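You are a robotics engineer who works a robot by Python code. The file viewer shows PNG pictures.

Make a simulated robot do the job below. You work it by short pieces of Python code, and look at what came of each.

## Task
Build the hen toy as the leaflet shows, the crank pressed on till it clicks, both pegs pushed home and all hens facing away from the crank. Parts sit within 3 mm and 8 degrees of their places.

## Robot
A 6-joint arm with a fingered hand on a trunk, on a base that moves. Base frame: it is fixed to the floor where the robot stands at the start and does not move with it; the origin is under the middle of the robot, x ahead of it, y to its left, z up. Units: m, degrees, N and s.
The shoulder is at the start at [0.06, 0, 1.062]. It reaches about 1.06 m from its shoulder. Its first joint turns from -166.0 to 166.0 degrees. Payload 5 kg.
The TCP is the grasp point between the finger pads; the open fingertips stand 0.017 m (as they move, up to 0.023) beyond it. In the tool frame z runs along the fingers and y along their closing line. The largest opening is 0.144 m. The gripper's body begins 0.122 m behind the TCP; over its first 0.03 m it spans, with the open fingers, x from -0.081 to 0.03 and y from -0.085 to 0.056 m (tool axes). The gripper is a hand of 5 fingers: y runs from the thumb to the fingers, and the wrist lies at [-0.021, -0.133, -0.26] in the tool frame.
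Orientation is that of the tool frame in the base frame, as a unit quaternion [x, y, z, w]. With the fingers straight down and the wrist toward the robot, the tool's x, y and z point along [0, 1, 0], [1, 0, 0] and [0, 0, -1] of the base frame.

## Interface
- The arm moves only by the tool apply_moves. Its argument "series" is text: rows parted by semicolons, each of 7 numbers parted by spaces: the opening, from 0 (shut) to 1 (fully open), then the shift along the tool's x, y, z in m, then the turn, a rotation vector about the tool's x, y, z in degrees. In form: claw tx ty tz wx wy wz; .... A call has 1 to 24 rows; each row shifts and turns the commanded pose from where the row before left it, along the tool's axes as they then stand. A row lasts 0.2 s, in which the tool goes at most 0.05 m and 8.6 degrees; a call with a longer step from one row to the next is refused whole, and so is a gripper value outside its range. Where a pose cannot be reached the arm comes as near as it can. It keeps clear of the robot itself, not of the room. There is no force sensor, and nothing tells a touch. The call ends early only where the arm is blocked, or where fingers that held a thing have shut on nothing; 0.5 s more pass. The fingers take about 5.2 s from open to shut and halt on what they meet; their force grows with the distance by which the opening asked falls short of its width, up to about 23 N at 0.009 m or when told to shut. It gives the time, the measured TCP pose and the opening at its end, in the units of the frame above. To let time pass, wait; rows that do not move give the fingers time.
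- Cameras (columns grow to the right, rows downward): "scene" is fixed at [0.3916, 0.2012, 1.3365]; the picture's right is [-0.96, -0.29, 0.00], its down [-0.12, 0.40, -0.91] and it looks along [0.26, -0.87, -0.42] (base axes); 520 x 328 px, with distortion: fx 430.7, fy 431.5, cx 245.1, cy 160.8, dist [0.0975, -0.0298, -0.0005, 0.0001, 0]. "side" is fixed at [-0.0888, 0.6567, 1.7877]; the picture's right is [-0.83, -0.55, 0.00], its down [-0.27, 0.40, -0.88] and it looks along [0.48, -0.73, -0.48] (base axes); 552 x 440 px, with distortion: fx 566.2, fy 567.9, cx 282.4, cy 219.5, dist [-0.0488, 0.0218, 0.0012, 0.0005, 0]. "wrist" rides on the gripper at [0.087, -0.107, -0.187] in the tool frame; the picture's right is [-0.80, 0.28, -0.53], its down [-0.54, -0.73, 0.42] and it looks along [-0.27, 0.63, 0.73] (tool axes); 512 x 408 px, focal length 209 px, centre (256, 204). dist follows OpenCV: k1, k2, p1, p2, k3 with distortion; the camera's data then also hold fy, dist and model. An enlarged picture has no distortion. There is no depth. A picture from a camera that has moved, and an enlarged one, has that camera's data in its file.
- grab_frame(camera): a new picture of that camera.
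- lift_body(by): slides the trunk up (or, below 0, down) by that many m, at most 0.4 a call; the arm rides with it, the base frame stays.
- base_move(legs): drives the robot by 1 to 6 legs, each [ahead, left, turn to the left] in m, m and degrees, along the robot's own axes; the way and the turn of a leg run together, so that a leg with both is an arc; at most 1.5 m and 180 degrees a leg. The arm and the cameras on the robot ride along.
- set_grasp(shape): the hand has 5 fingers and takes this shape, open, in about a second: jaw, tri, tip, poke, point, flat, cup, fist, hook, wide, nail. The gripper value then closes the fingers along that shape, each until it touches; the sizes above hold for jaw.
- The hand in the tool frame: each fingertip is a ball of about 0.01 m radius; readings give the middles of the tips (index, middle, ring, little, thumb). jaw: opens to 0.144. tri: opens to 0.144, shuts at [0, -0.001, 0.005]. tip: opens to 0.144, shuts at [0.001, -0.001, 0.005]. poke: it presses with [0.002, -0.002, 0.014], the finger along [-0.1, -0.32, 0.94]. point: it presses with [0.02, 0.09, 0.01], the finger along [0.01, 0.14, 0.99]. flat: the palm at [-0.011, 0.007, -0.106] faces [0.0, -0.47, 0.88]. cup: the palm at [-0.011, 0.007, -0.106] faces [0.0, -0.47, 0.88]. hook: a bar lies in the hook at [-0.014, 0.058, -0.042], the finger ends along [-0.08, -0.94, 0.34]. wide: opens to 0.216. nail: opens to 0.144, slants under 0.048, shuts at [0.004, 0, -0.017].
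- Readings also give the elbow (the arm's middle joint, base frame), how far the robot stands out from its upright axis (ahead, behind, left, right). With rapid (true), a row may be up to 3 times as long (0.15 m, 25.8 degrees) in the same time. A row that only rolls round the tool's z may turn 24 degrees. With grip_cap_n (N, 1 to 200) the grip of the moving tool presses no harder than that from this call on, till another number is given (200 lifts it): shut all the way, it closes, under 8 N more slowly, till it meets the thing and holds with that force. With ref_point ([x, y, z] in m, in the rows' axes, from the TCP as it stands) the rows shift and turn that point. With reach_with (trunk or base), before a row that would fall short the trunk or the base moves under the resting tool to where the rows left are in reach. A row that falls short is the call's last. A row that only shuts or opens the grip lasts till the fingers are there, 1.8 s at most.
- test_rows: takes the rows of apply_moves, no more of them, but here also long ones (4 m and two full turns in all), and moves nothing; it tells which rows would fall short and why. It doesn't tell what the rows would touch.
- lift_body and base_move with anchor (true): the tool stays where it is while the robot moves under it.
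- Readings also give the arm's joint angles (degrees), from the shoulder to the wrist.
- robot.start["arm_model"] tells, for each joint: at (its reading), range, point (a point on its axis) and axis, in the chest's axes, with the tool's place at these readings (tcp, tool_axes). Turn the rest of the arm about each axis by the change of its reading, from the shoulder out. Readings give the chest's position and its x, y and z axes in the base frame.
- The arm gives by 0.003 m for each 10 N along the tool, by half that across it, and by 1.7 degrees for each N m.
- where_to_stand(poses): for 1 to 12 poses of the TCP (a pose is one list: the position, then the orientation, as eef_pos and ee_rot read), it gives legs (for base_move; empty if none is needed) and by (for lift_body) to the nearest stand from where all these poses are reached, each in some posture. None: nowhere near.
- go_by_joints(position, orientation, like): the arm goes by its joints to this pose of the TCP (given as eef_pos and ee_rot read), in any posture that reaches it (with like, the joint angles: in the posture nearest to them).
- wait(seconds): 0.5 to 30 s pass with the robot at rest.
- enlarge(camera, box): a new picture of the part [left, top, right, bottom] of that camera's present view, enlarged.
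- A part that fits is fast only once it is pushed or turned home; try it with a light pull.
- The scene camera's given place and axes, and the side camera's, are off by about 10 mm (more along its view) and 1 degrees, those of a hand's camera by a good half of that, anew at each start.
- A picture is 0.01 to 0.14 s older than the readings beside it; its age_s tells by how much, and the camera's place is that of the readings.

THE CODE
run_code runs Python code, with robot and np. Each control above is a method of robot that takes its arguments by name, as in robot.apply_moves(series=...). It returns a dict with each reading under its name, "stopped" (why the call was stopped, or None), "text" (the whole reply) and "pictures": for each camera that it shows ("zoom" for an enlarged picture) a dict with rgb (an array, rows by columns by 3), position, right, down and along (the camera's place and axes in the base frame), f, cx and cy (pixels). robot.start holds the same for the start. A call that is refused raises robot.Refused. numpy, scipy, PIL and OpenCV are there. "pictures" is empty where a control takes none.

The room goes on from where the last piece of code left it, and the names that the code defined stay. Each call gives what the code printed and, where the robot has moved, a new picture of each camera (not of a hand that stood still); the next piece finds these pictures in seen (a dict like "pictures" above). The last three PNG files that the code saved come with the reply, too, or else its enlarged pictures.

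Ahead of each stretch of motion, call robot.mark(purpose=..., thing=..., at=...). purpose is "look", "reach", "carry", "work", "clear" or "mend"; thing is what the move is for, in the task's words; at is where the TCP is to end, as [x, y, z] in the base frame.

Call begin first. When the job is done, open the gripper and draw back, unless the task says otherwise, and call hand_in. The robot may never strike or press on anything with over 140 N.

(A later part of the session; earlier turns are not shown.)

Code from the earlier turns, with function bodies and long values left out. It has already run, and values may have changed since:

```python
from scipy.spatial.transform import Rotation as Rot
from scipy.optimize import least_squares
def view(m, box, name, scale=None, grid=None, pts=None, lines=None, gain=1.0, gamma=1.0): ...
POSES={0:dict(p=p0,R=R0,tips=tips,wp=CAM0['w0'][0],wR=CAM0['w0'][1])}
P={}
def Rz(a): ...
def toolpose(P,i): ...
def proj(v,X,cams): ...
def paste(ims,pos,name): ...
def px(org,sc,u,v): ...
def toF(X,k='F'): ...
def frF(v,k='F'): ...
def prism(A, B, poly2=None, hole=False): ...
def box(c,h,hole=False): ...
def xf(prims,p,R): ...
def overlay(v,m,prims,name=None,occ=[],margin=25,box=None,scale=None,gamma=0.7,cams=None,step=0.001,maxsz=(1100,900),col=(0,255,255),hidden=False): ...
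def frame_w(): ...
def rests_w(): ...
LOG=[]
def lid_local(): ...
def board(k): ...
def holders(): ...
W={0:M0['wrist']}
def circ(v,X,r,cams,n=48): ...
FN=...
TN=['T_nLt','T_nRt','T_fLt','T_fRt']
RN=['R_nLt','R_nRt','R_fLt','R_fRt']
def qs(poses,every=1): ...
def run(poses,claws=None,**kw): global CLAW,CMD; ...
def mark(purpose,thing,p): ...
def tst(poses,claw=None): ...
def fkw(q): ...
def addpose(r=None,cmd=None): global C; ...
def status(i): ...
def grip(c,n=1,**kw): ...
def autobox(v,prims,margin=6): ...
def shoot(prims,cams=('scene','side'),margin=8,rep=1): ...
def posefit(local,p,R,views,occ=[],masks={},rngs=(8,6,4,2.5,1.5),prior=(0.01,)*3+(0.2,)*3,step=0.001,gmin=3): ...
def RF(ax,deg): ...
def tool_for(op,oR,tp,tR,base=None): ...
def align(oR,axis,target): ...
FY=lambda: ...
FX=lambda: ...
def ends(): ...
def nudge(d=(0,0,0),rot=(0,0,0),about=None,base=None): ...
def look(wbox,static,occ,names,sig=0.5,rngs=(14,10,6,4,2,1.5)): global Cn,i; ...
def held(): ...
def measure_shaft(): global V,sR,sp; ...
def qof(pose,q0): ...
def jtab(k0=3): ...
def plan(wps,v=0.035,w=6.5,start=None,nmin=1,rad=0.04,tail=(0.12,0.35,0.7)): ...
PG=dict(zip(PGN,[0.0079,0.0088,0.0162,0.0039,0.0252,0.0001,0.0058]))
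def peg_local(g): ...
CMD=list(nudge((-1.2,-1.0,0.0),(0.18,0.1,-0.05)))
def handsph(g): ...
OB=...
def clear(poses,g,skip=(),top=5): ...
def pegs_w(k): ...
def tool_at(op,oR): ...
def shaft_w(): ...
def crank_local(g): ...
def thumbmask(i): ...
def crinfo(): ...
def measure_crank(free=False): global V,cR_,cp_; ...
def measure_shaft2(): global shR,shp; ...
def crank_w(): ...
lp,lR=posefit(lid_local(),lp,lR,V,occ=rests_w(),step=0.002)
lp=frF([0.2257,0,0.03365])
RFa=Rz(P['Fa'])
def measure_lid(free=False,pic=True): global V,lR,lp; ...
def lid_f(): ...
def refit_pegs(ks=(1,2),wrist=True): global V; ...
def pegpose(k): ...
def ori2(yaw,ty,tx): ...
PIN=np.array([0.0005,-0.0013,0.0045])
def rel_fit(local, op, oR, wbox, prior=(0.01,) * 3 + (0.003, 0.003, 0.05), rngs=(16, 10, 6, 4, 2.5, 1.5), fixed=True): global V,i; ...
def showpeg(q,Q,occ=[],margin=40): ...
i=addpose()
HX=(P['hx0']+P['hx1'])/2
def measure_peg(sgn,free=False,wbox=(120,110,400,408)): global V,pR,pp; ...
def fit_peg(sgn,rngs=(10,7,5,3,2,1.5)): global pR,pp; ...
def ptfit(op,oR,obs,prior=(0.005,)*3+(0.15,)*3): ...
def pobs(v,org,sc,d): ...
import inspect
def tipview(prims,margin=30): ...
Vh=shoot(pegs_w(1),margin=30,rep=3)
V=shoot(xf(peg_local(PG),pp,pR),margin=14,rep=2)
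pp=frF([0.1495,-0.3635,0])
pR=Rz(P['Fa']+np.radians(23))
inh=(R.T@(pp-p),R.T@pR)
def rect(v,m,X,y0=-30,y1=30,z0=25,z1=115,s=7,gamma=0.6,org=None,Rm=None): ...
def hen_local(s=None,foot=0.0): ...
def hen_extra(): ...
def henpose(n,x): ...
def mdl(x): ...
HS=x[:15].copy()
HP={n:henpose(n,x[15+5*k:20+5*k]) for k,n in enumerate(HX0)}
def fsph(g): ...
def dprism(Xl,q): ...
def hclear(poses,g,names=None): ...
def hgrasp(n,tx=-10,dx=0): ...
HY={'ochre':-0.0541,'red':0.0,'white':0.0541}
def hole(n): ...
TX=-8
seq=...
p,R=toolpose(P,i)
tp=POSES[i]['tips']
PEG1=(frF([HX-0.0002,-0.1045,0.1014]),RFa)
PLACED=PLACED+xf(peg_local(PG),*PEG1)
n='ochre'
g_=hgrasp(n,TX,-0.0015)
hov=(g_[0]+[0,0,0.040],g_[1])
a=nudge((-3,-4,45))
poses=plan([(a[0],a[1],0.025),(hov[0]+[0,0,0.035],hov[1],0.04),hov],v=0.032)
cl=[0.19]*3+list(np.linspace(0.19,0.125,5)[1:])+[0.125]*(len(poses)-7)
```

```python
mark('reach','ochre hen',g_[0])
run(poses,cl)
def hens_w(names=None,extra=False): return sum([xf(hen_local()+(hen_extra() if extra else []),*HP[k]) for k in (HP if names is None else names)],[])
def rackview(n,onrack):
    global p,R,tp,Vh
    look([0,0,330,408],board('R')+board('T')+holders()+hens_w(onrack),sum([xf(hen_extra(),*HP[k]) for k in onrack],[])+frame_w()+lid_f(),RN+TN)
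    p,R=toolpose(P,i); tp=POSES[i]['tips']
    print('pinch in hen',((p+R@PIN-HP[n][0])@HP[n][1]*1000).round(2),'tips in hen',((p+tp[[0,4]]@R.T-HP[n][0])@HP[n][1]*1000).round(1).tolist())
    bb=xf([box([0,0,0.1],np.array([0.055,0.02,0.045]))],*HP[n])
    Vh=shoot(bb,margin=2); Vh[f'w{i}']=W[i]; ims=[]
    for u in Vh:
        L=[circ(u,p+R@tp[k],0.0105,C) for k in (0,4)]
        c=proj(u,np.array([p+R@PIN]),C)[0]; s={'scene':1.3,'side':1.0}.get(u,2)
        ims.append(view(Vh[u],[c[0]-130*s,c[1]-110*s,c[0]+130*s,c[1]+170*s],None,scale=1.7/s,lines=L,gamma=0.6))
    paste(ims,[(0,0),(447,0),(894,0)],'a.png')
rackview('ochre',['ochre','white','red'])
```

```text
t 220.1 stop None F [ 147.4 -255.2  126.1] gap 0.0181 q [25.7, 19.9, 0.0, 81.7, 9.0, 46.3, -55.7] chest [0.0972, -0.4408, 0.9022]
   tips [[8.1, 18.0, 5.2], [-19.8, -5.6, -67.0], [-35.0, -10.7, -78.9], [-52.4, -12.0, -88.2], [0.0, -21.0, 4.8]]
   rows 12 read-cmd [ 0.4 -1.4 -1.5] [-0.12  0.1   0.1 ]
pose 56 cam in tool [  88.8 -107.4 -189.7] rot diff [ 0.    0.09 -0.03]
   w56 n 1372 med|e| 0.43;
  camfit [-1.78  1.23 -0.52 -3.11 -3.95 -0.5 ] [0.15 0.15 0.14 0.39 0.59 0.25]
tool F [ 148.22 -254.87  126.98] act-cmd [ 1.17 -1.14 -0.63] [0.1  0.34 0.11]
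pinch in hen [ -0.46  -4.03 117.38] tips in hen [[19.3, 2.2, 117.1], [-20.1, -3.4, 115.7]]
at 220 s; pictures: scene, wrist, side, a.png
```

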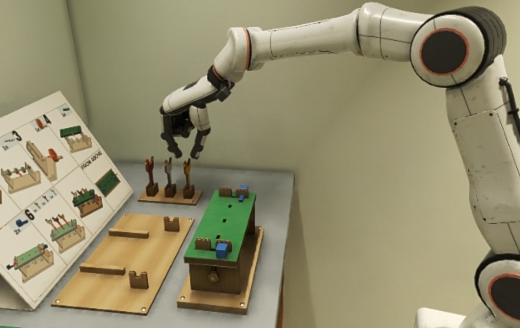

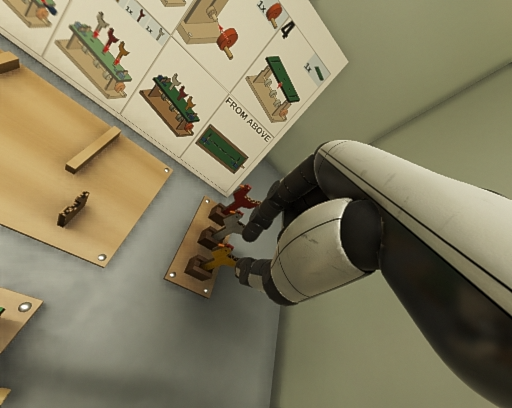

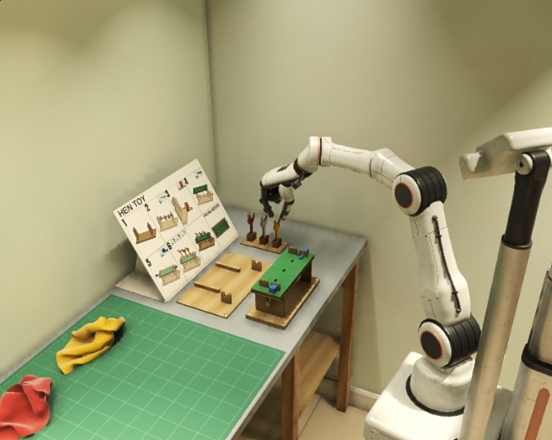

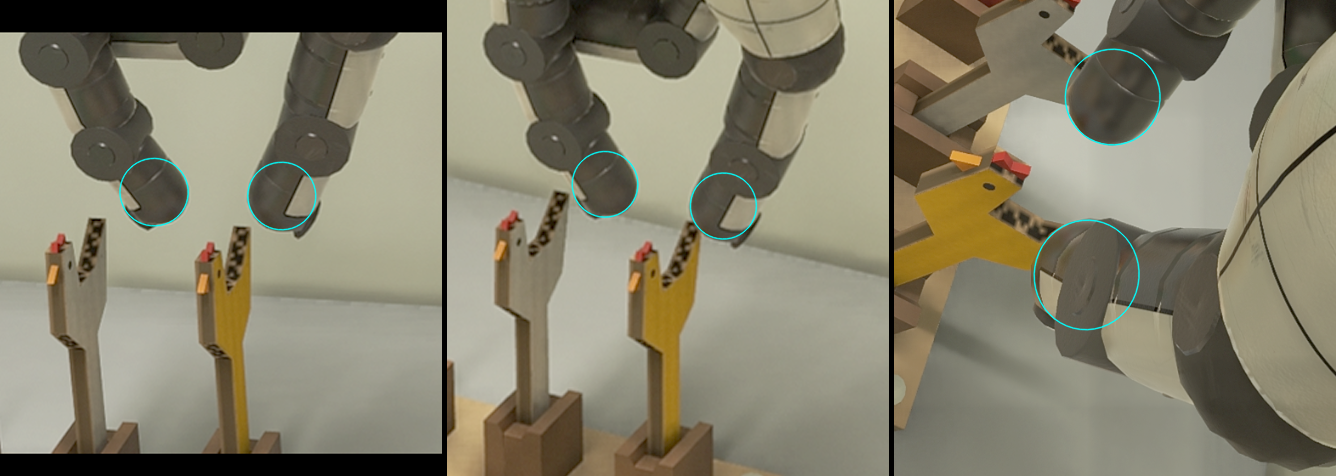

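```python
last=None
for r in LOG:
    t=(np.array(r['fingertips'])*1000).round(1)
    key=(t[:3].round(0)).tolist()
    if key!=last: print(r['time'],r.get('shape'),r['finger_gap'],t[0],t[1],t[2],t[4])
    last=key
hb=xf([box([0,0,-0.05],np.array([0.04,0.07,0.07]))],p,R)
Vf=shoot(hb,margin=4,rep=2)
ims=[view(Vf[u],np.array(autobox(u,hb,0))*6,None,scale=1.2,gamma=0.5) for u in Vf]
paste(ims,[(0,0),(ims[0].size[0]+5,0)],'a.png')
```

```text
2.7 jaw 0.1437 [ 9.5 80.9  4.3] [-16.4  82.2   5.8] [-39.5  82.6  -0.4] [  0.5 -83.4   2.6]
7.3 tip 0.1359 [ 0.3 81.6  4.1] [-13.   -4.8 -64.8] [-35.7  -8.9 -72.9] [  0.5 -83.4   2.6]
33.4 tip 0.1359 [ 0.3 81.6  4.1] [-12.5  -5.  -67. ] [-35.  -10.5 -78.7] [  0.5 -83.4   2.6]
50.5 tip 0.0423 [ 0.1 32.9  6.5] [-12.1  -4.8 -67. ] [-35.  -10.5 -78.7] [  0.1 -33.3   3.5]
52.0 tip 0.0411 [ 0.1 29.4  4.8] [-12.1  -4.8 -67. ] [-35.  -10.5 -78.7] [ -0.1 -31.4   4.3]
53.5 tip 0.0304 [ 0.7 25.   5.4] [-12.1  -5.2 -77.2] [-34.8  -8.5 -87.2] [  0.6 -24.7   3.2]
55.6 tip 0.0301 [ 0.7 25.   5.4] [-11.5  -2.6 -83.4] [-35.1  -7.3 -92.6] [  0.6 -24.7   3.2]
65.7 tip 0.0474 [ 0.1 34.2  5.9] [-12.3  -6.5 -68.5] [-35.4 -10.1 -80.2] [ -0.7 -34.9   4.1]
70.7 tip 0.0242 [ 1.3 22.1  6.4] [-12.   -4.8 -66.7] [-35.   -9.7 -78.2] [  0.2 -23.2   4.5]
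74.6 tip 0.0053 [ 2.1 11.   5.5] [-11.6  -4.6 -76.7] [-34.   -8.9 -88.3] [ -0.4 -14.4   3.3]
79.0 tip 0.0043 [ 2.1 11.   5.5] [-12.4  -3.2 -84.4] [-35.7  -5.7 -93.1] [  0.8 -15.2   3.7]
100.2 tip 0.0257 [ 0.3 24.   6.1] [-11.9  -5.4 -67.5] [-35.3  -8.9 -79.4] [  0.  -24.2   3.7]
104.4 tip 0.1307 [-0.3 81.3  4.1] [-12.8  -5.2 -66.3] [-35.8 -10.2 -78.2] [  0.  -82.    2.4]
105.5 tri 0.1344 [12.2 81.7  5.4] [-13.1  78.    5.9] [-35.8 -10.2 -78.2] [  0.4 -83.3   2.4]
128.9 tri 0.1006 [12.8 60.7  6.7] [-11.7  60.6   4.5] [-35.8 -10.2 -78.2] [ -0.1 -61.8   4. ]
130.8 tri 0.0815 [12.4 50.7  5.6] [-11.8  50.4   6.5] [-35.1  -9.4 -88.8] [ -0.1 -53.9   3.7]
135.6 tri 0.0811 [11.5 50.1  5. ] [-11.8  50.4   6.5] [-34.4  -5.8 -93.5] [ -0.1 -53.9   3.7]
141.8 tri 0.081 [12.  49.3  4.7] [-11.8  50.4   6.5] [-34.4  -5.8 -93.5] [ -0.1 -53.9   3.7]
143.5 tri 0.1077 [11.6 63.7  6. ] [-12.   64.3   5.8] [-35.3  -9.8 -80.1] [ -0.5 -65.8   3.6]
145.7 tip 0.1332 [ 0.5 80.7  4.4] [-12.9  -4.8 -64.9] [-35.3 -10.1 -79.5] [  0.3 -83.3   2. ]
173.5 tip 0.0338 [ 7.1 24.6  6.6] [-16.7  -4.7 -66.1] [-35.3 -10.1 -79.5] [  0.4 -25.6   2.9]
176.4 tip 0.034 [ 3.8 21.8  2.9] [-15.4  -6.7 -74.4] [-34.6  -9.5 -83.5] [  0.9 -11.6   0.7]
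177.3 tip 0.0255 [ 1.4 22.2  4.1] [-12.2  -3.4 -83.4] [-34.7  -8.1 -91.7] [ -0.4 -13.2   1.8]
178.2 tip 0.0244 [ 1.4 22.2  4.1] [-12.2  -3.4 -83.4] [-35.9  -5.4 -93.6] [  0.  -12.3   1.5]
183.7 tip 0.0184 [ 1.  22.4  5.8] [-12.   -2.9 -84.8] [-35.9  -5.4 -93.6] [ -0.8 -12.3   2.6]
191.8 tip 0.0177 [ 2.  21.5  5.1] [-12.   -2.9 -84.8] [-35.9  -5.4 -93.6] [ 1.2 -9.5  2.3]
193.6 tip 0.0147 [ 1.2 22.4  6.7] [-12.   -2.9 -84.8] [-35.9  -5.4 -93.6] [ -0.5 -10.8   3.6]
194.9 tip 0.0182 [ 1.6 21.   4.7] [-11.9  -2.6 -82.5] [-35.9  -5.4 -93.6] [ 0.2 -9.7  2.5]
196.6 tip 0.0418 [ 0.1 31.6  4.5] [-11.8  -5.4 -67.8] [-35.7  -8.9 -80. ] [ -0.3 -29.2   3.8]
201.9 tip 0.0379 [ 1.1 28.9  6.1] [-13.4  -5.6 -66.8] [-36.2  -9.9 -78.4] [ -0.3 -29.2   3.8]
205.3 tip 0.0103 [ 2.3 11.9  5.3] [-11.6  -5.1 -76.5] [-35.1 -10.  -86.9] [ -1.7 -19.    4.1]
208.9 tip 0.0076 [ 2.2 13.7  7. ] [-11.9  -2.3 -83.9] [-34.8  -6.5 -92.9] [ -0.1 -18.7   3.7]
210.8 tip 0.0097 [ 1.6 13.   6.8] [-11.9  -2.3 -83.9] [-34.8  -6.5 -92.9] [ -1.  -18.6   4. ]
214.8 tip 0.0087 [ 0.8 13.2  5.4] [-11.9  -2.3 -83.9] [-34.8  -6.5 -92.9] [ -1.8 -19.1   4.5]
216.3 tip 0.0355 [ 0.4 29.7  6.1] [-12.7  -5.8 -68.5] [-35.  -10.7 -78.9] [ -0.7 -24.3   3.9]
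220.1 tip 0.0181 [ 8.1 18.   5.2] [-19.8  -5.6 -67. ] [-35.  -10.7 -78.9] [  0.  -21.    4.8]
at 220 s; pictures: a.png
```

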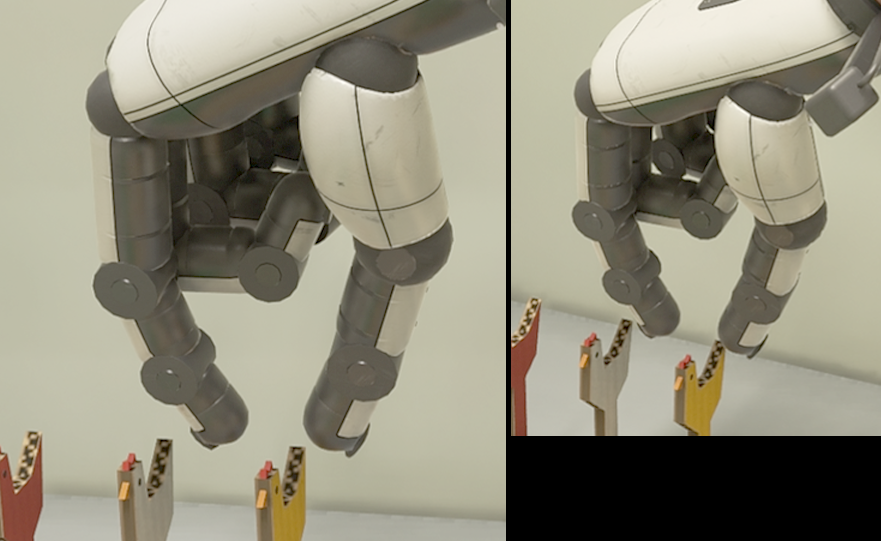

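```python
b=tuple(CMD)
run(plan([nudge((-1.0,0.5,-10),base=b),nudge((-1.0,0.5,-39.8),base=b)],v=0.014,rad=0.005),0.125)
rackview('ochre',['ochre','white','red'])
```

```text
t 221.6 stop None F [ 146.7 -252.3   89.9] gap 0.0181 q [25.6, 20.6, 0.0, 86.0, 13.0, 40.8, -57.3] chest [0.0972, -0.4408, 0.9022]
   tips [[9.6, 18.4, 5.0], [-20.3, -5.2, -65.9], [-37.3, -10.3, -77.8], [-52.4, -12.0, -88.2], [0.0, -21.0, 4.8]]
   rows 6 read-cmd [0.7 0.9 2.1] [-0.12  0.1   0.1 ]
pose 57 cam in tool [  87.3 -108.3 -186.1] rot diff [ 0.05 -0.04 -0.07]
   w57 n 1206 med|e| 0.37;
  camfit [-1.14  1.66  0.08 -1.95 -1.49  0.1 ] [0.14 0.14 0.16 0.38 0.67 0.25]
tool F [ 146.79 -253.7    88.96] act-cmd [ 0.74 -0.46  1.15] [0.03 0.14 0.06]
pinch in hen [-1.77 -2.96 79.35] tips in hen [[18.5, 4.8, 79.1], [-21.4, -2.3, 77.6]]
at 222 s; pictures: scene, wrist, side, a.png
```

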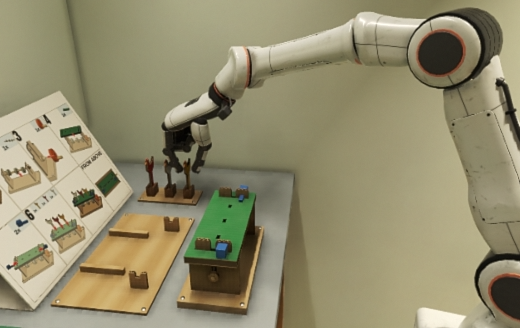

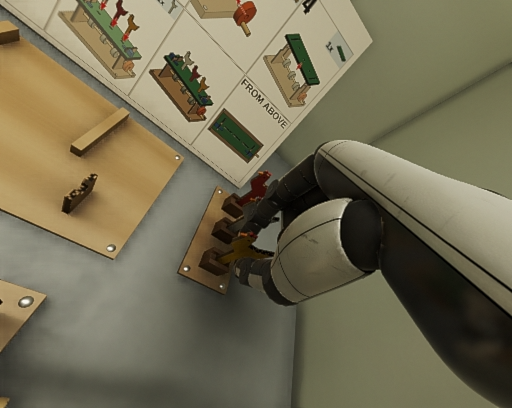

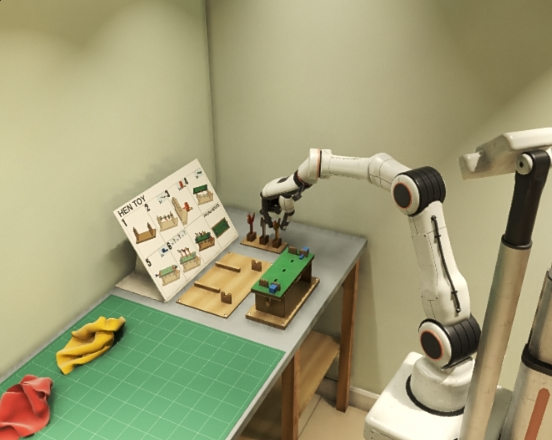

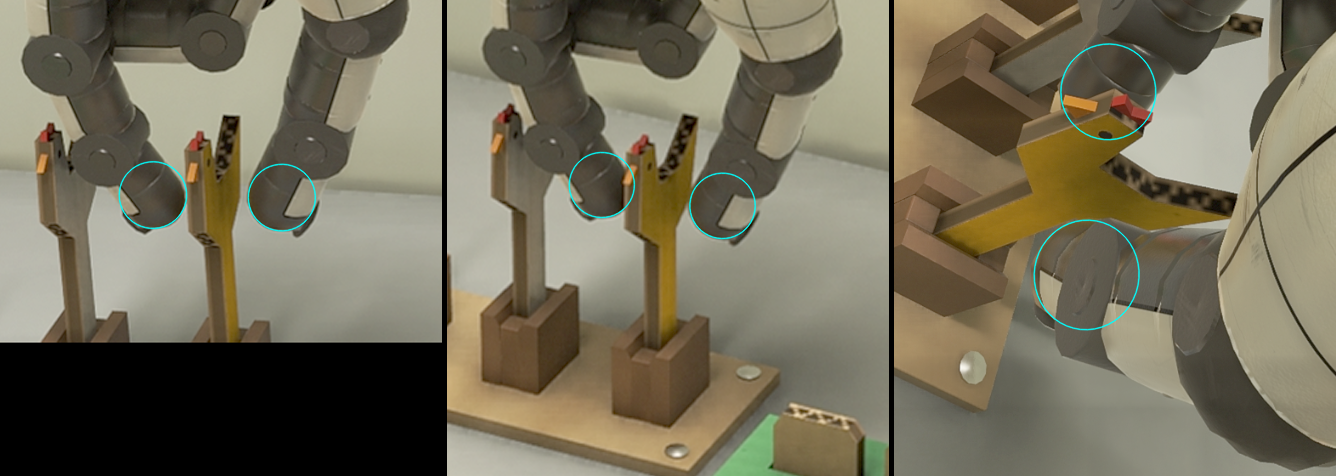

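```python
grip(0,1,grip_cap_n=4)
def fit_hen(n,hp,hR,occ,rngs=(10,7,5,3,2,1.5),prior=(0.005,)*3+(0.1,)*3,rep=2,name='b.png'):
    global V
    v=f'w{i}'; loc=hen_local(foot=FOOT)
    V=shoot(xf(loc,hp,hR),margin=10,rep=rep); V[v]=W[i]
    p,R=toolpose(P,i); S,N=fsph(0.002); X=p+S[:,:3]@R.T
    mk={u:[circ(u,X[j],S[j,3]+0.001,C) for j in range(len(S)) if N[j]=='thumb' and j%2==0] for u in('scene','side')}; mk[v]=thumbmask(i)
    q,Q=posefit(loc,hp,hR,V,masks=mk,occ=occ+xf(hen_extra(),hp,hR),prior=prior,rngs=rngs,step=0.001,gmin=2)
    print('  rot F',(np.degrees(Rot.from_matrix(RFa.T@Q).as_rotvec())).round(2),'pinch in hen',((p+R@PIN-q)@Q*1000).round(2))
    ims=[overlay(u,V[u],xf(loc,q,Q),occ=occ,maxsz=(330,760) if u[0]=='s' else (680,760),step=0.002,gamma=0.55,margin=30) for u in V]
    paste(ims,[(0,0),(335,0),(670,0)],name); return q,Q
FOOT=0.0
rackview('ochre',['white','red'])
hp,hR=fit_hen('ochre',*HP['ochre'],holders())
```

```text
t 223.1 stop None F [ 147.1 -252.1   89.7] gap 0.0001 q [25.6, 20.7, 0.0, 86.0, 12.9, 40.8, -57.2] chest [0.0972, -0.4408, 0.9022]
   tips [[4.8, 11.9, 6.5], [-13.6, -4.9, -74.6], [-34.5, -10.3, -84.5], [-50.8, -10.5, -94.1], [-2.5, -10.3, 4.0]]
   rows 1 read-cmd [1.  1.2 1.9] [-0.12  0.1   0.1 ]
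pose 58 cam in tool [  87.3 -108.2 -186.1] rot diff [ 0.06 -0.02 -0.07]
   w58 n 1192 med|e| 0.4;
  camfit [-0.36  1.62  1.1  -1.66  2.29  0.17] [0.14 0.13 0.16 0.38 0.69 0.26]
tool F [ 147.   -253.43   88.23] act-cmd [ 0.95 -0.19  0.42] [-0.01 -0.06  0.05]
pinch in hen [-1.55 -2.69 78.62] tips in hen [[12.0, 0.5, 77.1], [-10.8, -5.0, 78.8]]
   scene n 306 med|e| 0.35;   side n 286 med|e| 0.48;   w58 n 182 med|e| 0.33;
  pose F [ 147.59 -250.66    5.03] d [ 0.17 -0.02  0.03] [1.71 0.85 3.48] sd [0.16 0.19 0.11] [0.15 0.12 0.16]
  rot F [1.83 1.02 2.96] pinch in hen [-3.01 -0.2  78.59]
at 223 s; pictures: scene, wrist, side, a.png, b.png
```

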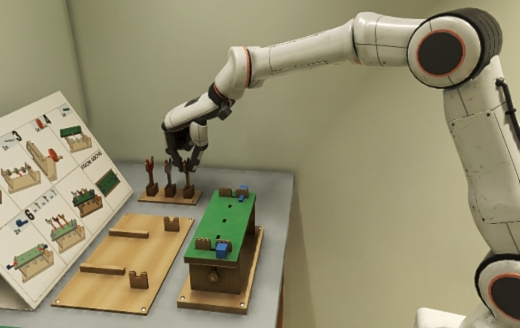

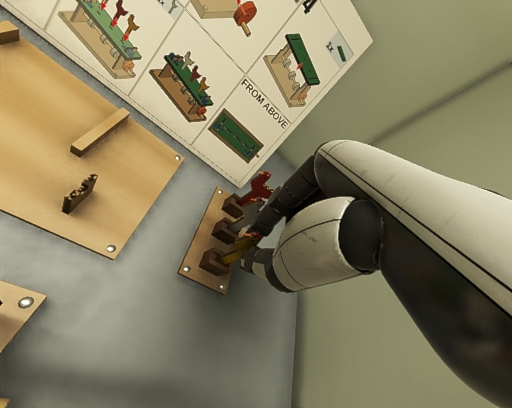

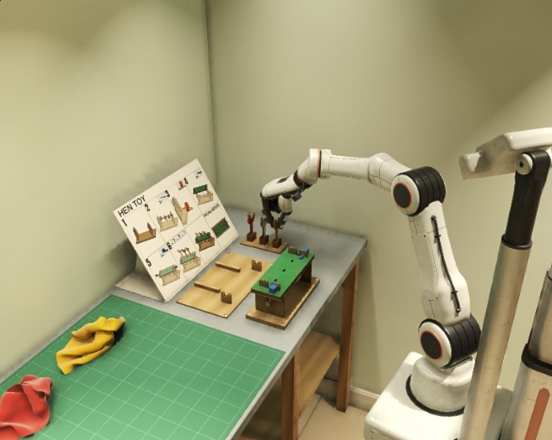

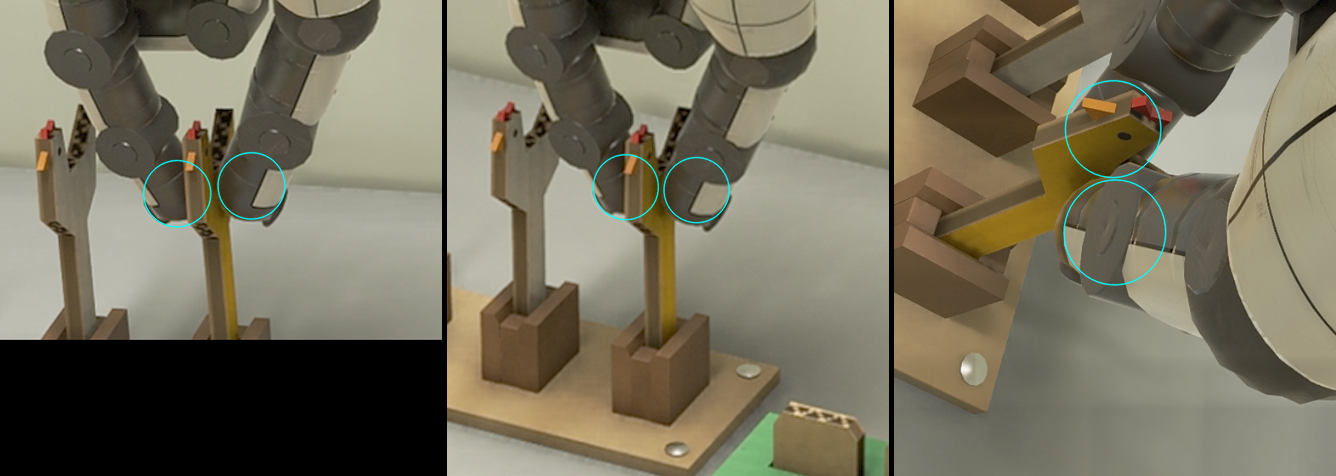

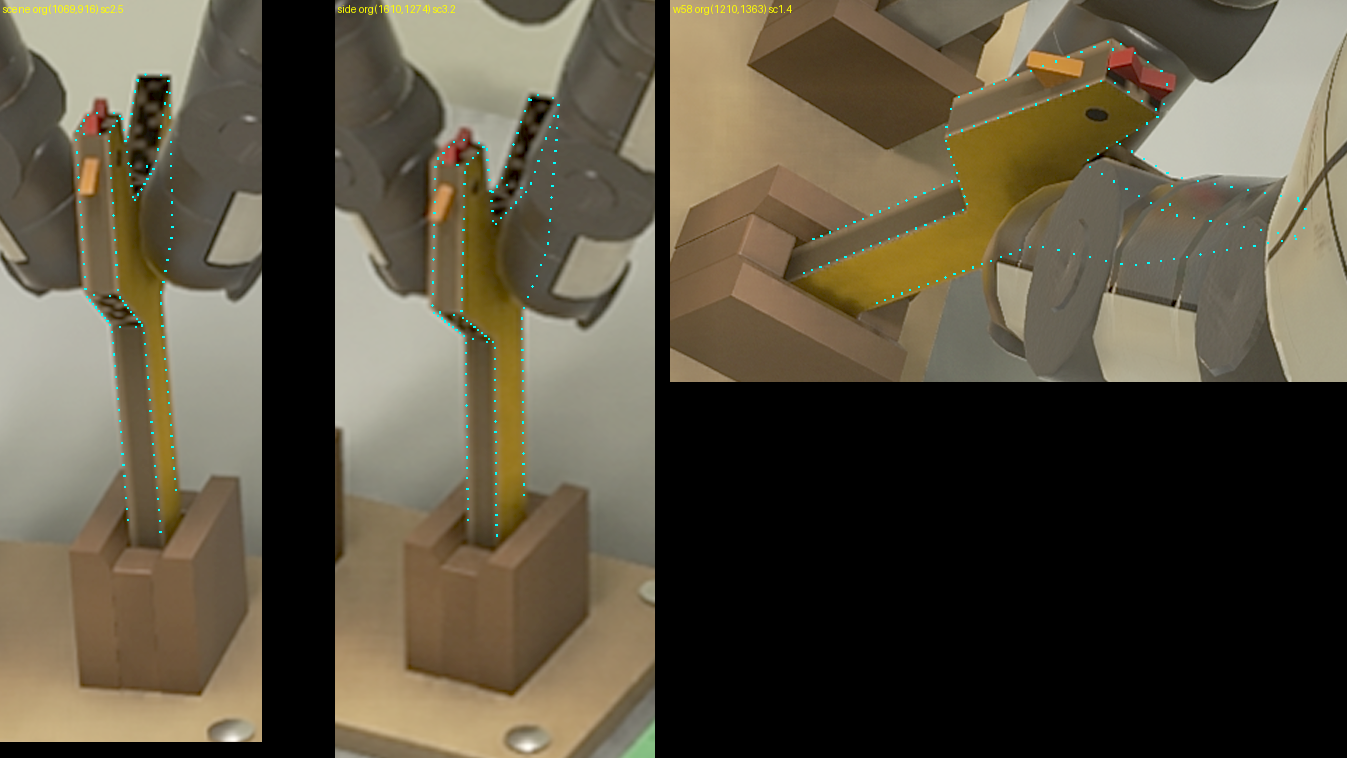

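```python
def carry_plan(n,hp,hR,yaw_exp=0,zfoot=0.118):
    global inh
    p,R=toolpose(P,i); inh=(R.T@(hp-p),R.T@hR)
    up0=tool_for(hp,hR,HP[n][0]+[0,0,0.012],RFa)
    Rt=RFa@Rz(np.radians(-yaw_exp))
    f0=toF(HP[n][0]); 
    w1=tool_for(hp,hR,frF([f0[0],f0[1],0.150]),RFa)
    w2=tool_for(hp,hR,frF([-0.0005,HY[n],ZC]),Rt)
    w3=tool_for(hp,hR,frF([-0.0005,HY[n],zfoot]),Rt)
    first=[(CMD[0]+(up0[0]-CMD[0])*0.35,Rot.from_matrix([CMD[1],up0[1]]).mean([0.65,0.35]).as_matrix()),up0,(up0[0]+[0,0,0.011],up0[1]),(up0[0]+[0,0,0.025],up0[1])]
    rest=plan([(w1[0],w1[1],0.07),(w2[0],w2[1],0.03),w3],v=0.034,start=first[-1])
    if np.linalg.norm(rest[1][0]-first[-1][0])<0.036: rest=[( (rest[0][0]*0.55+rest[1][0]*0.45),rest[0][1])]+[((rest[1][0]*0.55+rest[2][0]*0.45),rest[1][1])]+[((rest[2][0]*0.6+rest[3][0]*0.4),rest[2][1])]+[((rest[3][0]*0.75+rest[4][0]*0.25),rest[3][1])]+[((rest[4][0]*0.9+rest[5][0]*0.1),rest[4][1])]+rest[5:]
    poses=first+rest
    for k,(p_,R_) in enumerate(poses): print(k,(toF(p_+R_@inh[0])*1000).round(1))
    print(tst(poses)); return poses
ZC=0.155
poses=carry_plan('ochre',hp,hR,yaw_exp=2)
print(hclear(poses,0.004,['white','red']))
```

```text
0 [ 146.5 -250.4    8.8]
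1 [ 146.4 -250.4   16.6]
2 [ 146.4 -250.4   27.6]
3 [ 146.4 -250.4   41.6]
4 [ 146.4 -250.4   62.2]
5 [ 146.2 -250.2   88.8]
6 [ 143.  -245.8  118.5]
7 [ 134.  -234.   139.5]
8 [ 119.  -214.   149.8]
9 [ 101.4 -190.6  151.1]
10 [  81.8 -164.6  151.7]
11 [  62.2 -138.5  152.4]
12 [  42.6 -112.5  153.1]
13 [ 23.1 -86.5 153.7]
14 [  3.6 -60.6 152.5]
15 [ -1.5 -53.8 132.9]
16 [ -1.5 -53.8 121.5]
17 [ -1.5 -53.8 117.6]
every row is in reach
white/index 12.9@0; white/middle 27.8@0; white/ring 39.9@0; white/thumb 48.3@0; red/index 55.9@0; red/middle 56.0@0
at 223 s; pictures: scene, wrist, side
```

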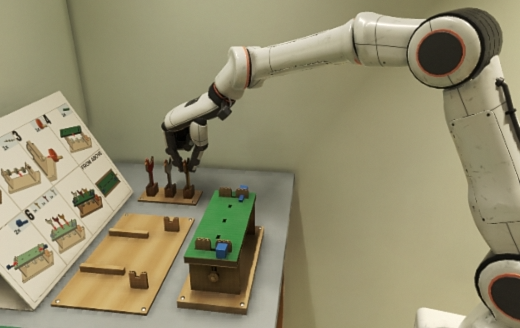

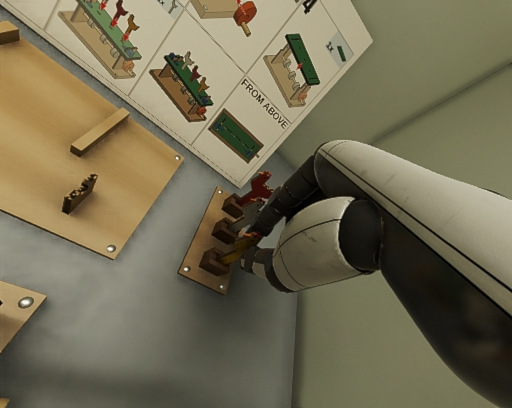

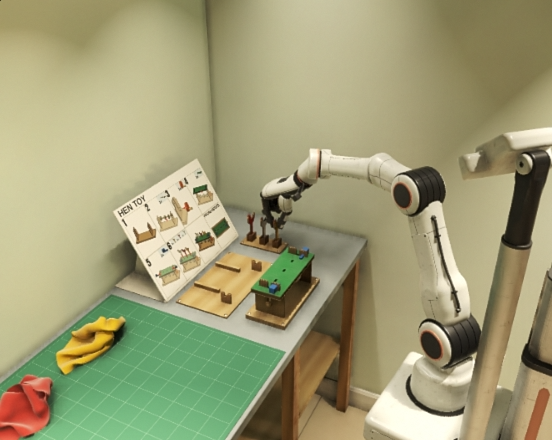

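```python
mark('carry','ochre hen',poses[-1][0]-[0,0,0.05])
run(poses[:4],0,grip_cap_n=7)
rackview('ochre',['white','red'])
hp,hR=fit_hen('ochre',*held(),holders(),rngs=(20,14,10,7,5,3,2,1.5))
```

```text
t 224.4 stop None F [ 145.5 -248.6  125.6] gap 0.0 q [24.2, 17.6, 0.0, 85.6, 6.5, 40.8, -48.6] chest [0.0971, -0.4408, 0.9022]
   tips [[2.4, 11.7, 5.3], [-11.7, -3.2, -83.1], [-36.3, -6.4, -93.2], [-53.3, -8.3, -100.0], [-4.5, -8.9, 3.6]]
   rows 4 read-cmd [1.2 1.8 0.9] [ 0.25 -0.1  -0.23]
pose 59 cam in tool [  86.5 -107.2 -186. ] rot diff [ 0.06  0.23 -0.03]
   w59 n 1279 med|e| 0.46;
  camfit [-1.07  1.4  -0.32 -0.47 -1.06 -0.06] [0.19 0.16 0.18 0.42 0.77 0.26]
tool F [ 145.98 -250.34  125.14] act-cmd [1.64 0.11 0.37] [ 0.33  0.07 -0.24]
pinch in hen [ -2.64   0.4  115.51] tips in hen [[10.5, 0.6, 115.7], [-10.9, -3.5, 116.5]]
   scene n 356 med|e| 0.14;   side n 179 med|e| 0.83;   w59 n 128 med|e| 0.43;
  pose F [ 143.25 -248.43   48.64] d [-4.7   1.38  6.71] [-3.11  1.15  5.41] sd [0.1  0.16 0.15] [0.15 0.1  0.2 ]
  rot F [-2.77  1.28  5.11] pinch in hen [-0.09 -5.6  71.71]
at 224 s; pictures: scene, wrist, side, a.png, b.png
```

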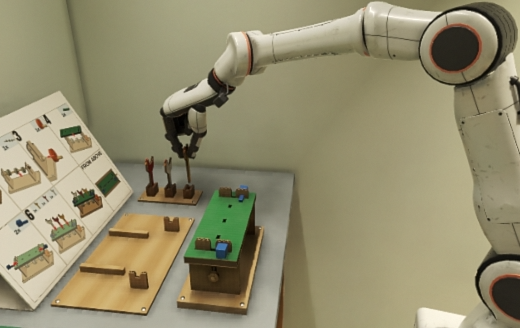

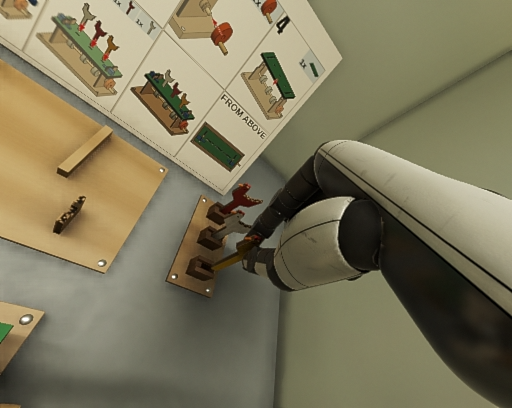

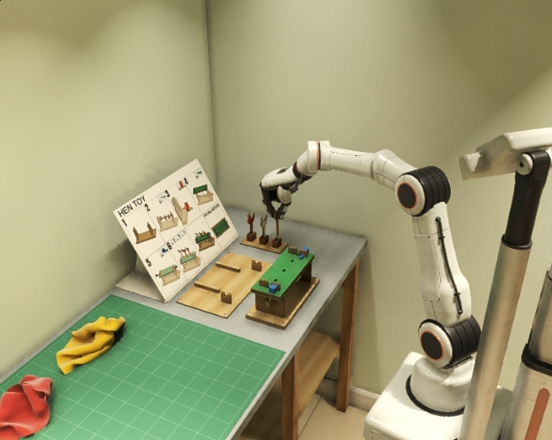

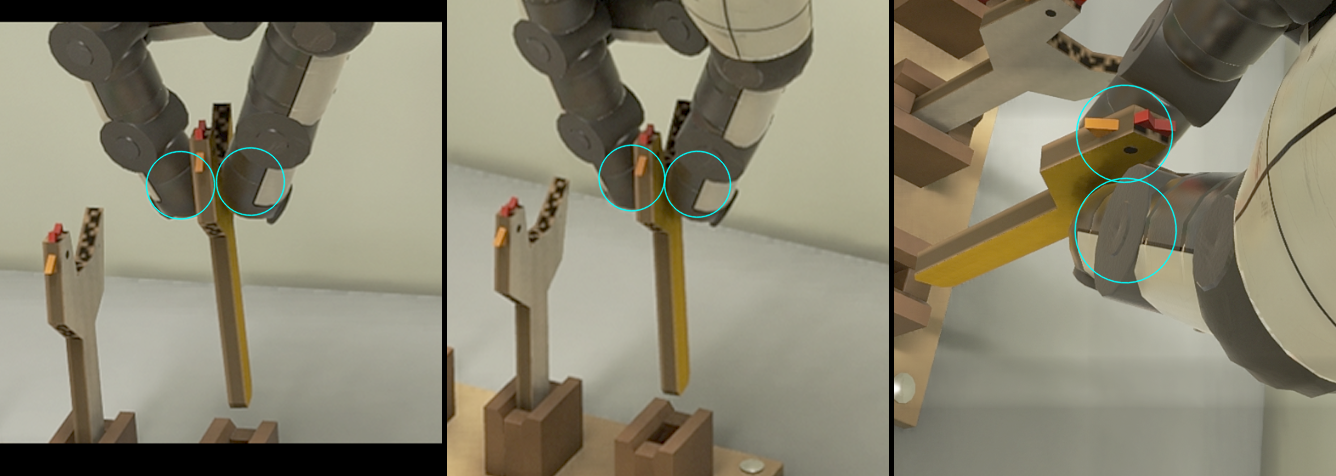

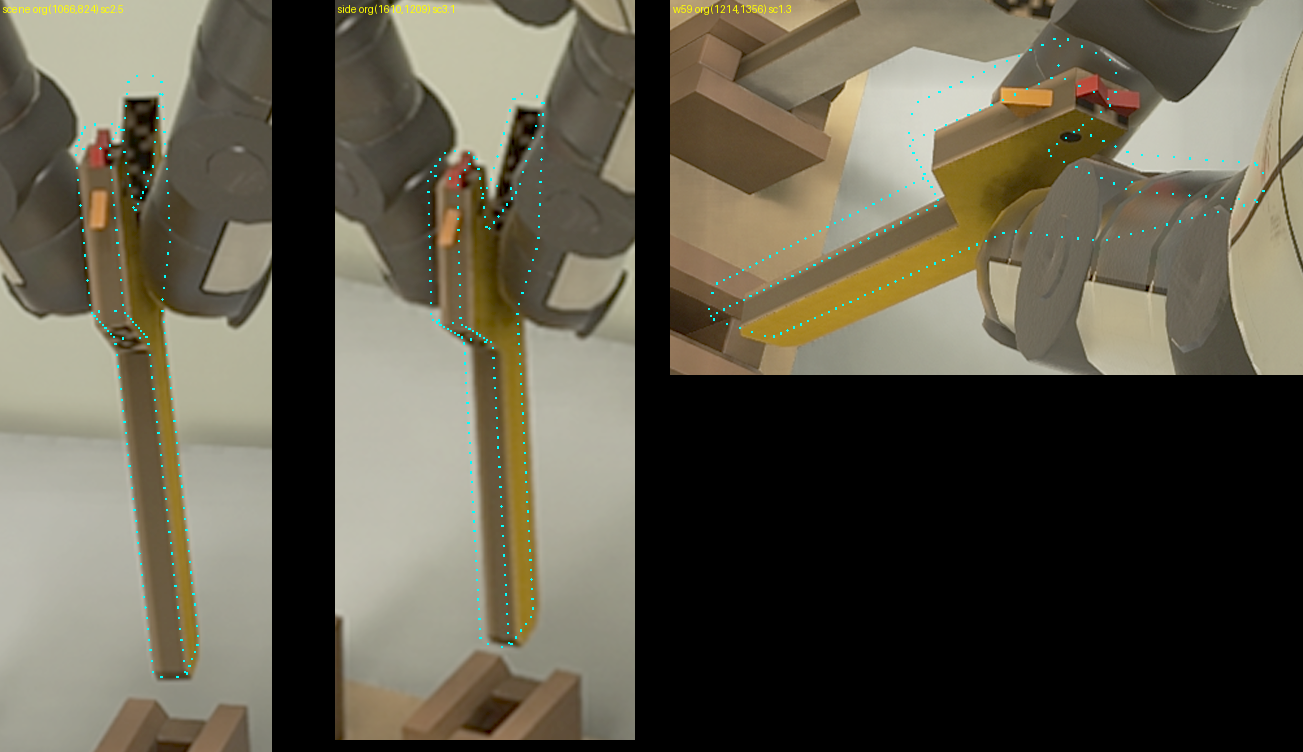

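```python
t_,w_,zn,yb,zb,yh,zh,yh2,yn,zk,yk,yt,zt,yr,zr=HS
v=f'w{i}'
ob=[(v,px((1214,1356),1.3,932-670,170),(-t_,yb,zb)),(v,px((1214,1356),1.3,934-670,130),(t_,yb,zb)),(v,px((1214,1356),1.3,1072-670,110),(-t_,yh,zh)),(v,px((1214,1356),1.3,1075-670,67),(t_,yh,zh)),(v,px((1214,1356),1.3,957-670,238),(-t_,w_,zn)),(v,px((1214,1356),1.3,755-670,318),(-t_,w_,0.006)),
('scene',px((1066,824),2.5,158,98),(-t_,yt,zt)),('scene',px((1066,824),2.5,148,352),(-t_,w_,zn)),('scene',px((1066,824),2.5,183,672),(-t_,w_,0.006)),('side',px((1610,1209),3.1,541-335,109),(-t_,yt,zt)),('side',px((1610,1209),3.1,497-335,350),(-t_,w_,zn)),('side',px((1610,1209),3.1,512-335,638),(-t_,w_,0.006))]
def seedfit(ob,p0,R0):
    def T(x): return p0+x[:3],Rot.from_rotvec(x[3:]).as_matrix()@R0
    f=lambda x:np.concatenate([proj(u,np.array([T(x)[0]+T(x)[1]@np.array(l)]),C)[0]-np.array(uv) for u,uv,l in ob])
    s=least_squares(f,np.zeros(6),loss='soft_l1',f_scale=2); print(s.fun.round(1)); return T(s.x)
hp,hR=fit_hen('ochre',*seedfit(ob,*held()),holders(),rngs=(5,3,2,1.5))
ims=[rect(u,V[u],-t_,-15,15,-8,22,s=14,org=hp,Rm=hR) for u in V]
paste(ims,[(0,0),(425,0),(850,0)],'a.png')
```

```text
[ -1.6  -0.8  -0.2   1.9   0.8  -1.3  -0.1   2.3   2.  -11.4  -1.    1.1  -0.3   0.1  -0.3   2.4  -1.3  -4.4   1.9   0.6   0.8   1.7   0.3  -3. ]
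   scene n 378 med|e| 0.34;   side n 361 med|e| 0.33;   w59 n 300 med|e| 0.32;
  pose F [ 145.65 -256.09   41.82] d [-1.43  1.82  1.07] [ 0.6   0.58 -0.17] sd [0.07 0.1  0.11] [0.08 0.07 0.13]
  rot F [-2.24  1.61  6.34] pinch in hen [-2.3   2.7  78.82]
at 224 s; pictures: b.png, a.png
```

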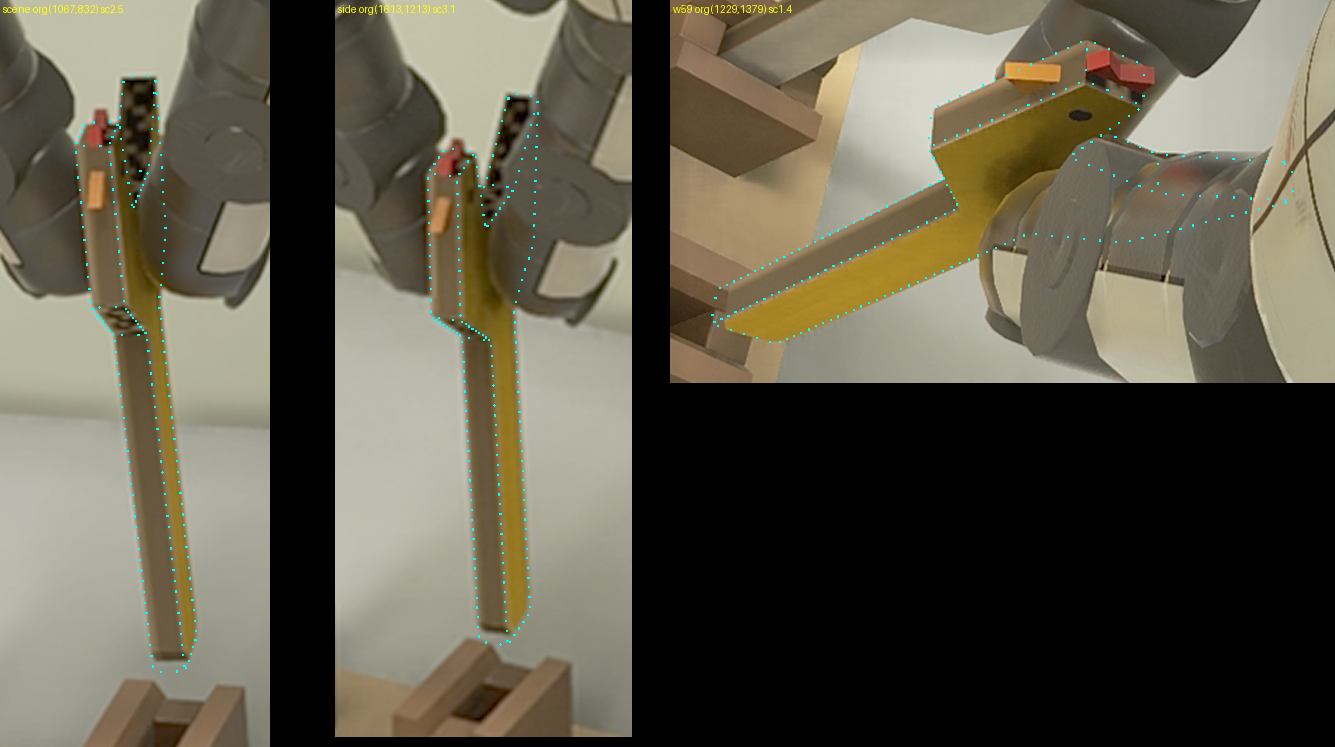

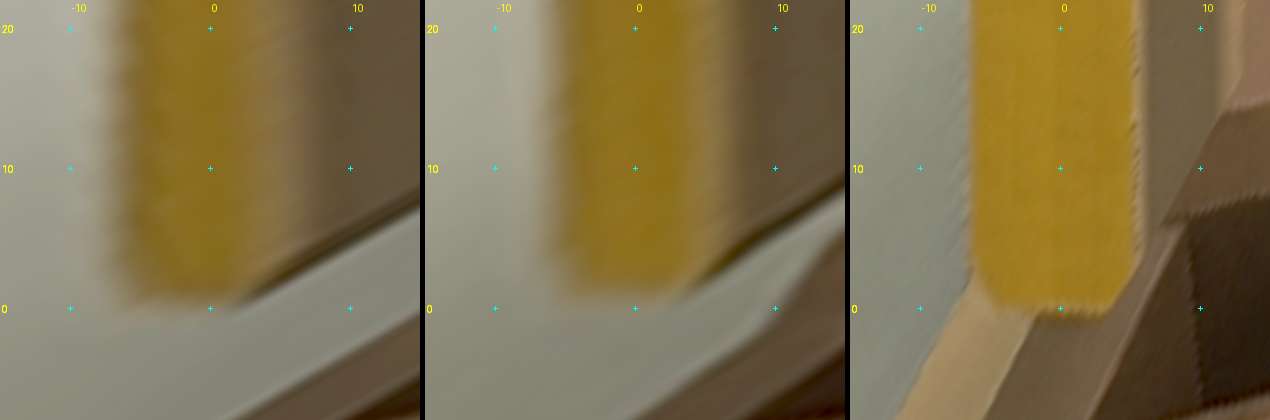

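```python
def hen_local(s=None,foot=0.0):
    s=HS if s is None else s
    t,w,zn,yb,zb,yh,zh,yh2,yn,zk,yk,yt,zt,yr,zr=s
    poly=np.array([(-w,0.003),(-w+0.002,0),(w-0.002,0),(w,0.003),(w,zn),(yb,zb),(yh,zh),(yh2,zh),(yn,zk),(yk,zk),(yt,zt),(yr,zr),(-w,zn)])
    n=len(poly)
    return [prism(np.c_[[t]*n,poly],np.c_[[-t]*n,poly],poly)]
def carry2(n,hp,hR,zfoot=0.116,zc=0.150,via=None):
    global inh
    p,R=toolpose(P,i); inh=(R.T@(hp-p),R.T@hR); f0=toF(hp)
    w1=tool_for(hp,hR,frF([f0[0]-0.01,f0[1]+0.012,0.145]),RFa)
    w2=tool_for(hp,hR,frF([-0.0005,HY[n],zc]),RFa); w3=tool_for(hp,hR,frF([-0.0005,HY[n],zfoot]),RFa)
    poses=plan([(w1[0],w1[1],0.07),(w2[0],w2[1],0.03),w3],v=0.030)
    print([(toF(p_+R_@inh[0])*1000).round(0).tolist() for p_,R_ in poses]); print(tst(poses)); return poses
poses=carry2('ochre',hp,hR)
run(poses,0)
INLID=[]
def measure_hen(n,free=False,rngs=(10,7,5,3,2,1.5),wbox=(0,60,330,408)):
    global hp,hR,p,R
    look(list(wbox),frame_w()+board('T')+lid_f(),lambda:shaft_w()+rests_w()+crank_w()+PLACED+hens_w(INLID,True)+xf(hen_local()+hen_extra(),*((hp,hR) if free else held())),FN+TN)
    p,R=toolpose(P,i)
    if not free: hp,hR=held()
    hp,hR=fit_hen(n,hp,hR,lid_f()+frame_w()+PLACED+hens_w(INLID,True),rngs=rngs)
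    holeview(n)
def holeview(n):
    print('  foot-hole',((hp-hole(n))@RFa*1000).round(2))
    hb=xf([box([0,0,0.006],np.array([0.012,0.014,0.012]))],hole(n),RFa); U=shoot(hb,margin=2,rep=2); U[f'w{i}']=W[i]
    ims=[overlay(u,U[u],xf(hen_local(),hp,hR)+lid_f(),occ=hens_w(INLID),maxsz=(440,600),step=0.0012,gamma=0.55,box=np.array(autobox(u,hb,1))*6) for u in U]
    paste(ims,[(0,0),(445,0),(890,0)],'a.png'); globals()['U']=U
measure_hen('ochre')
```

```text
[[143.0, -256.0, 51.0], [141.0, -253.0, 70.0], [138.0, -250.0, 98.0], [132.0, -241.0, 124.0], [118.0, -222.0, 141.0], [102.0, -199.0, 146.0], [85.0, -176.0, 146.0], [68.0, -153.0, 147.0], [52.0, -129.0, 148.0], [35.0, -106.0, 148.0], [18.0, -83.0, 149.0], [2.0, -60.0, 147.0], [-2.0, -54.0, 129.0], [-2.0, -54.0, 119.0], [-2.0, -54.0, 116.0]]
every row is in reach
t 228.2 stop None F [ -1.8 -50.9 199.8] gap 0.0 q [7.6, -19.7, 0.0, 116.1, -18.8, 45.7, -12.3] chest [0.095, -0.4407, 0.9025]
   tips [[2.4, 11.7, 5.3], [-11.7, -3.2, -83.1], [-36.3, -6.4, -93.2], [-53.3, -8.3, -100.0], [-4.5, -8.9, 3.6]]
   rows 15 read-cmd [1.9 0.5 0.8] [-0.07 -0.36 -0.09]
pose 60 cam in tool [  87.3 -107.9 -186.8] rot diff [ 0.08  0.15 -0.07]
   w60 n 1764 med|e| 0.23;
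  camfit [ 2.44  2.18  1.39 -3.96  6.02 -0.67] [0.04 0.07 0.05 0.21 0.14 0.1 ]
tool F [ -3.94 -51.91 198.33] act-cmd [-0.25 -0.47 -0.72] [ 0.15 -0.66 -0.09]
   scene n 332 med|e| 0.58;   side n 300 med|e| 0.69;   w60 n 232 med|e| 0.26;
  pose F [ -0.88 -55.87 113.33] d [ 0.48 -1.12 -1.57] [0.02 0.46 1.49] sd [0.07 0.11 0.11] [0.09 0.06 0.13]
  rot F [-0.15 -0.24  1.63] pinch in hen [-3.3   3.96 80.37]
  foot-hole [-0.33 -1.5  11.98]
at 228 s; pictures: scene, wrist, side, b.png, a.png
```

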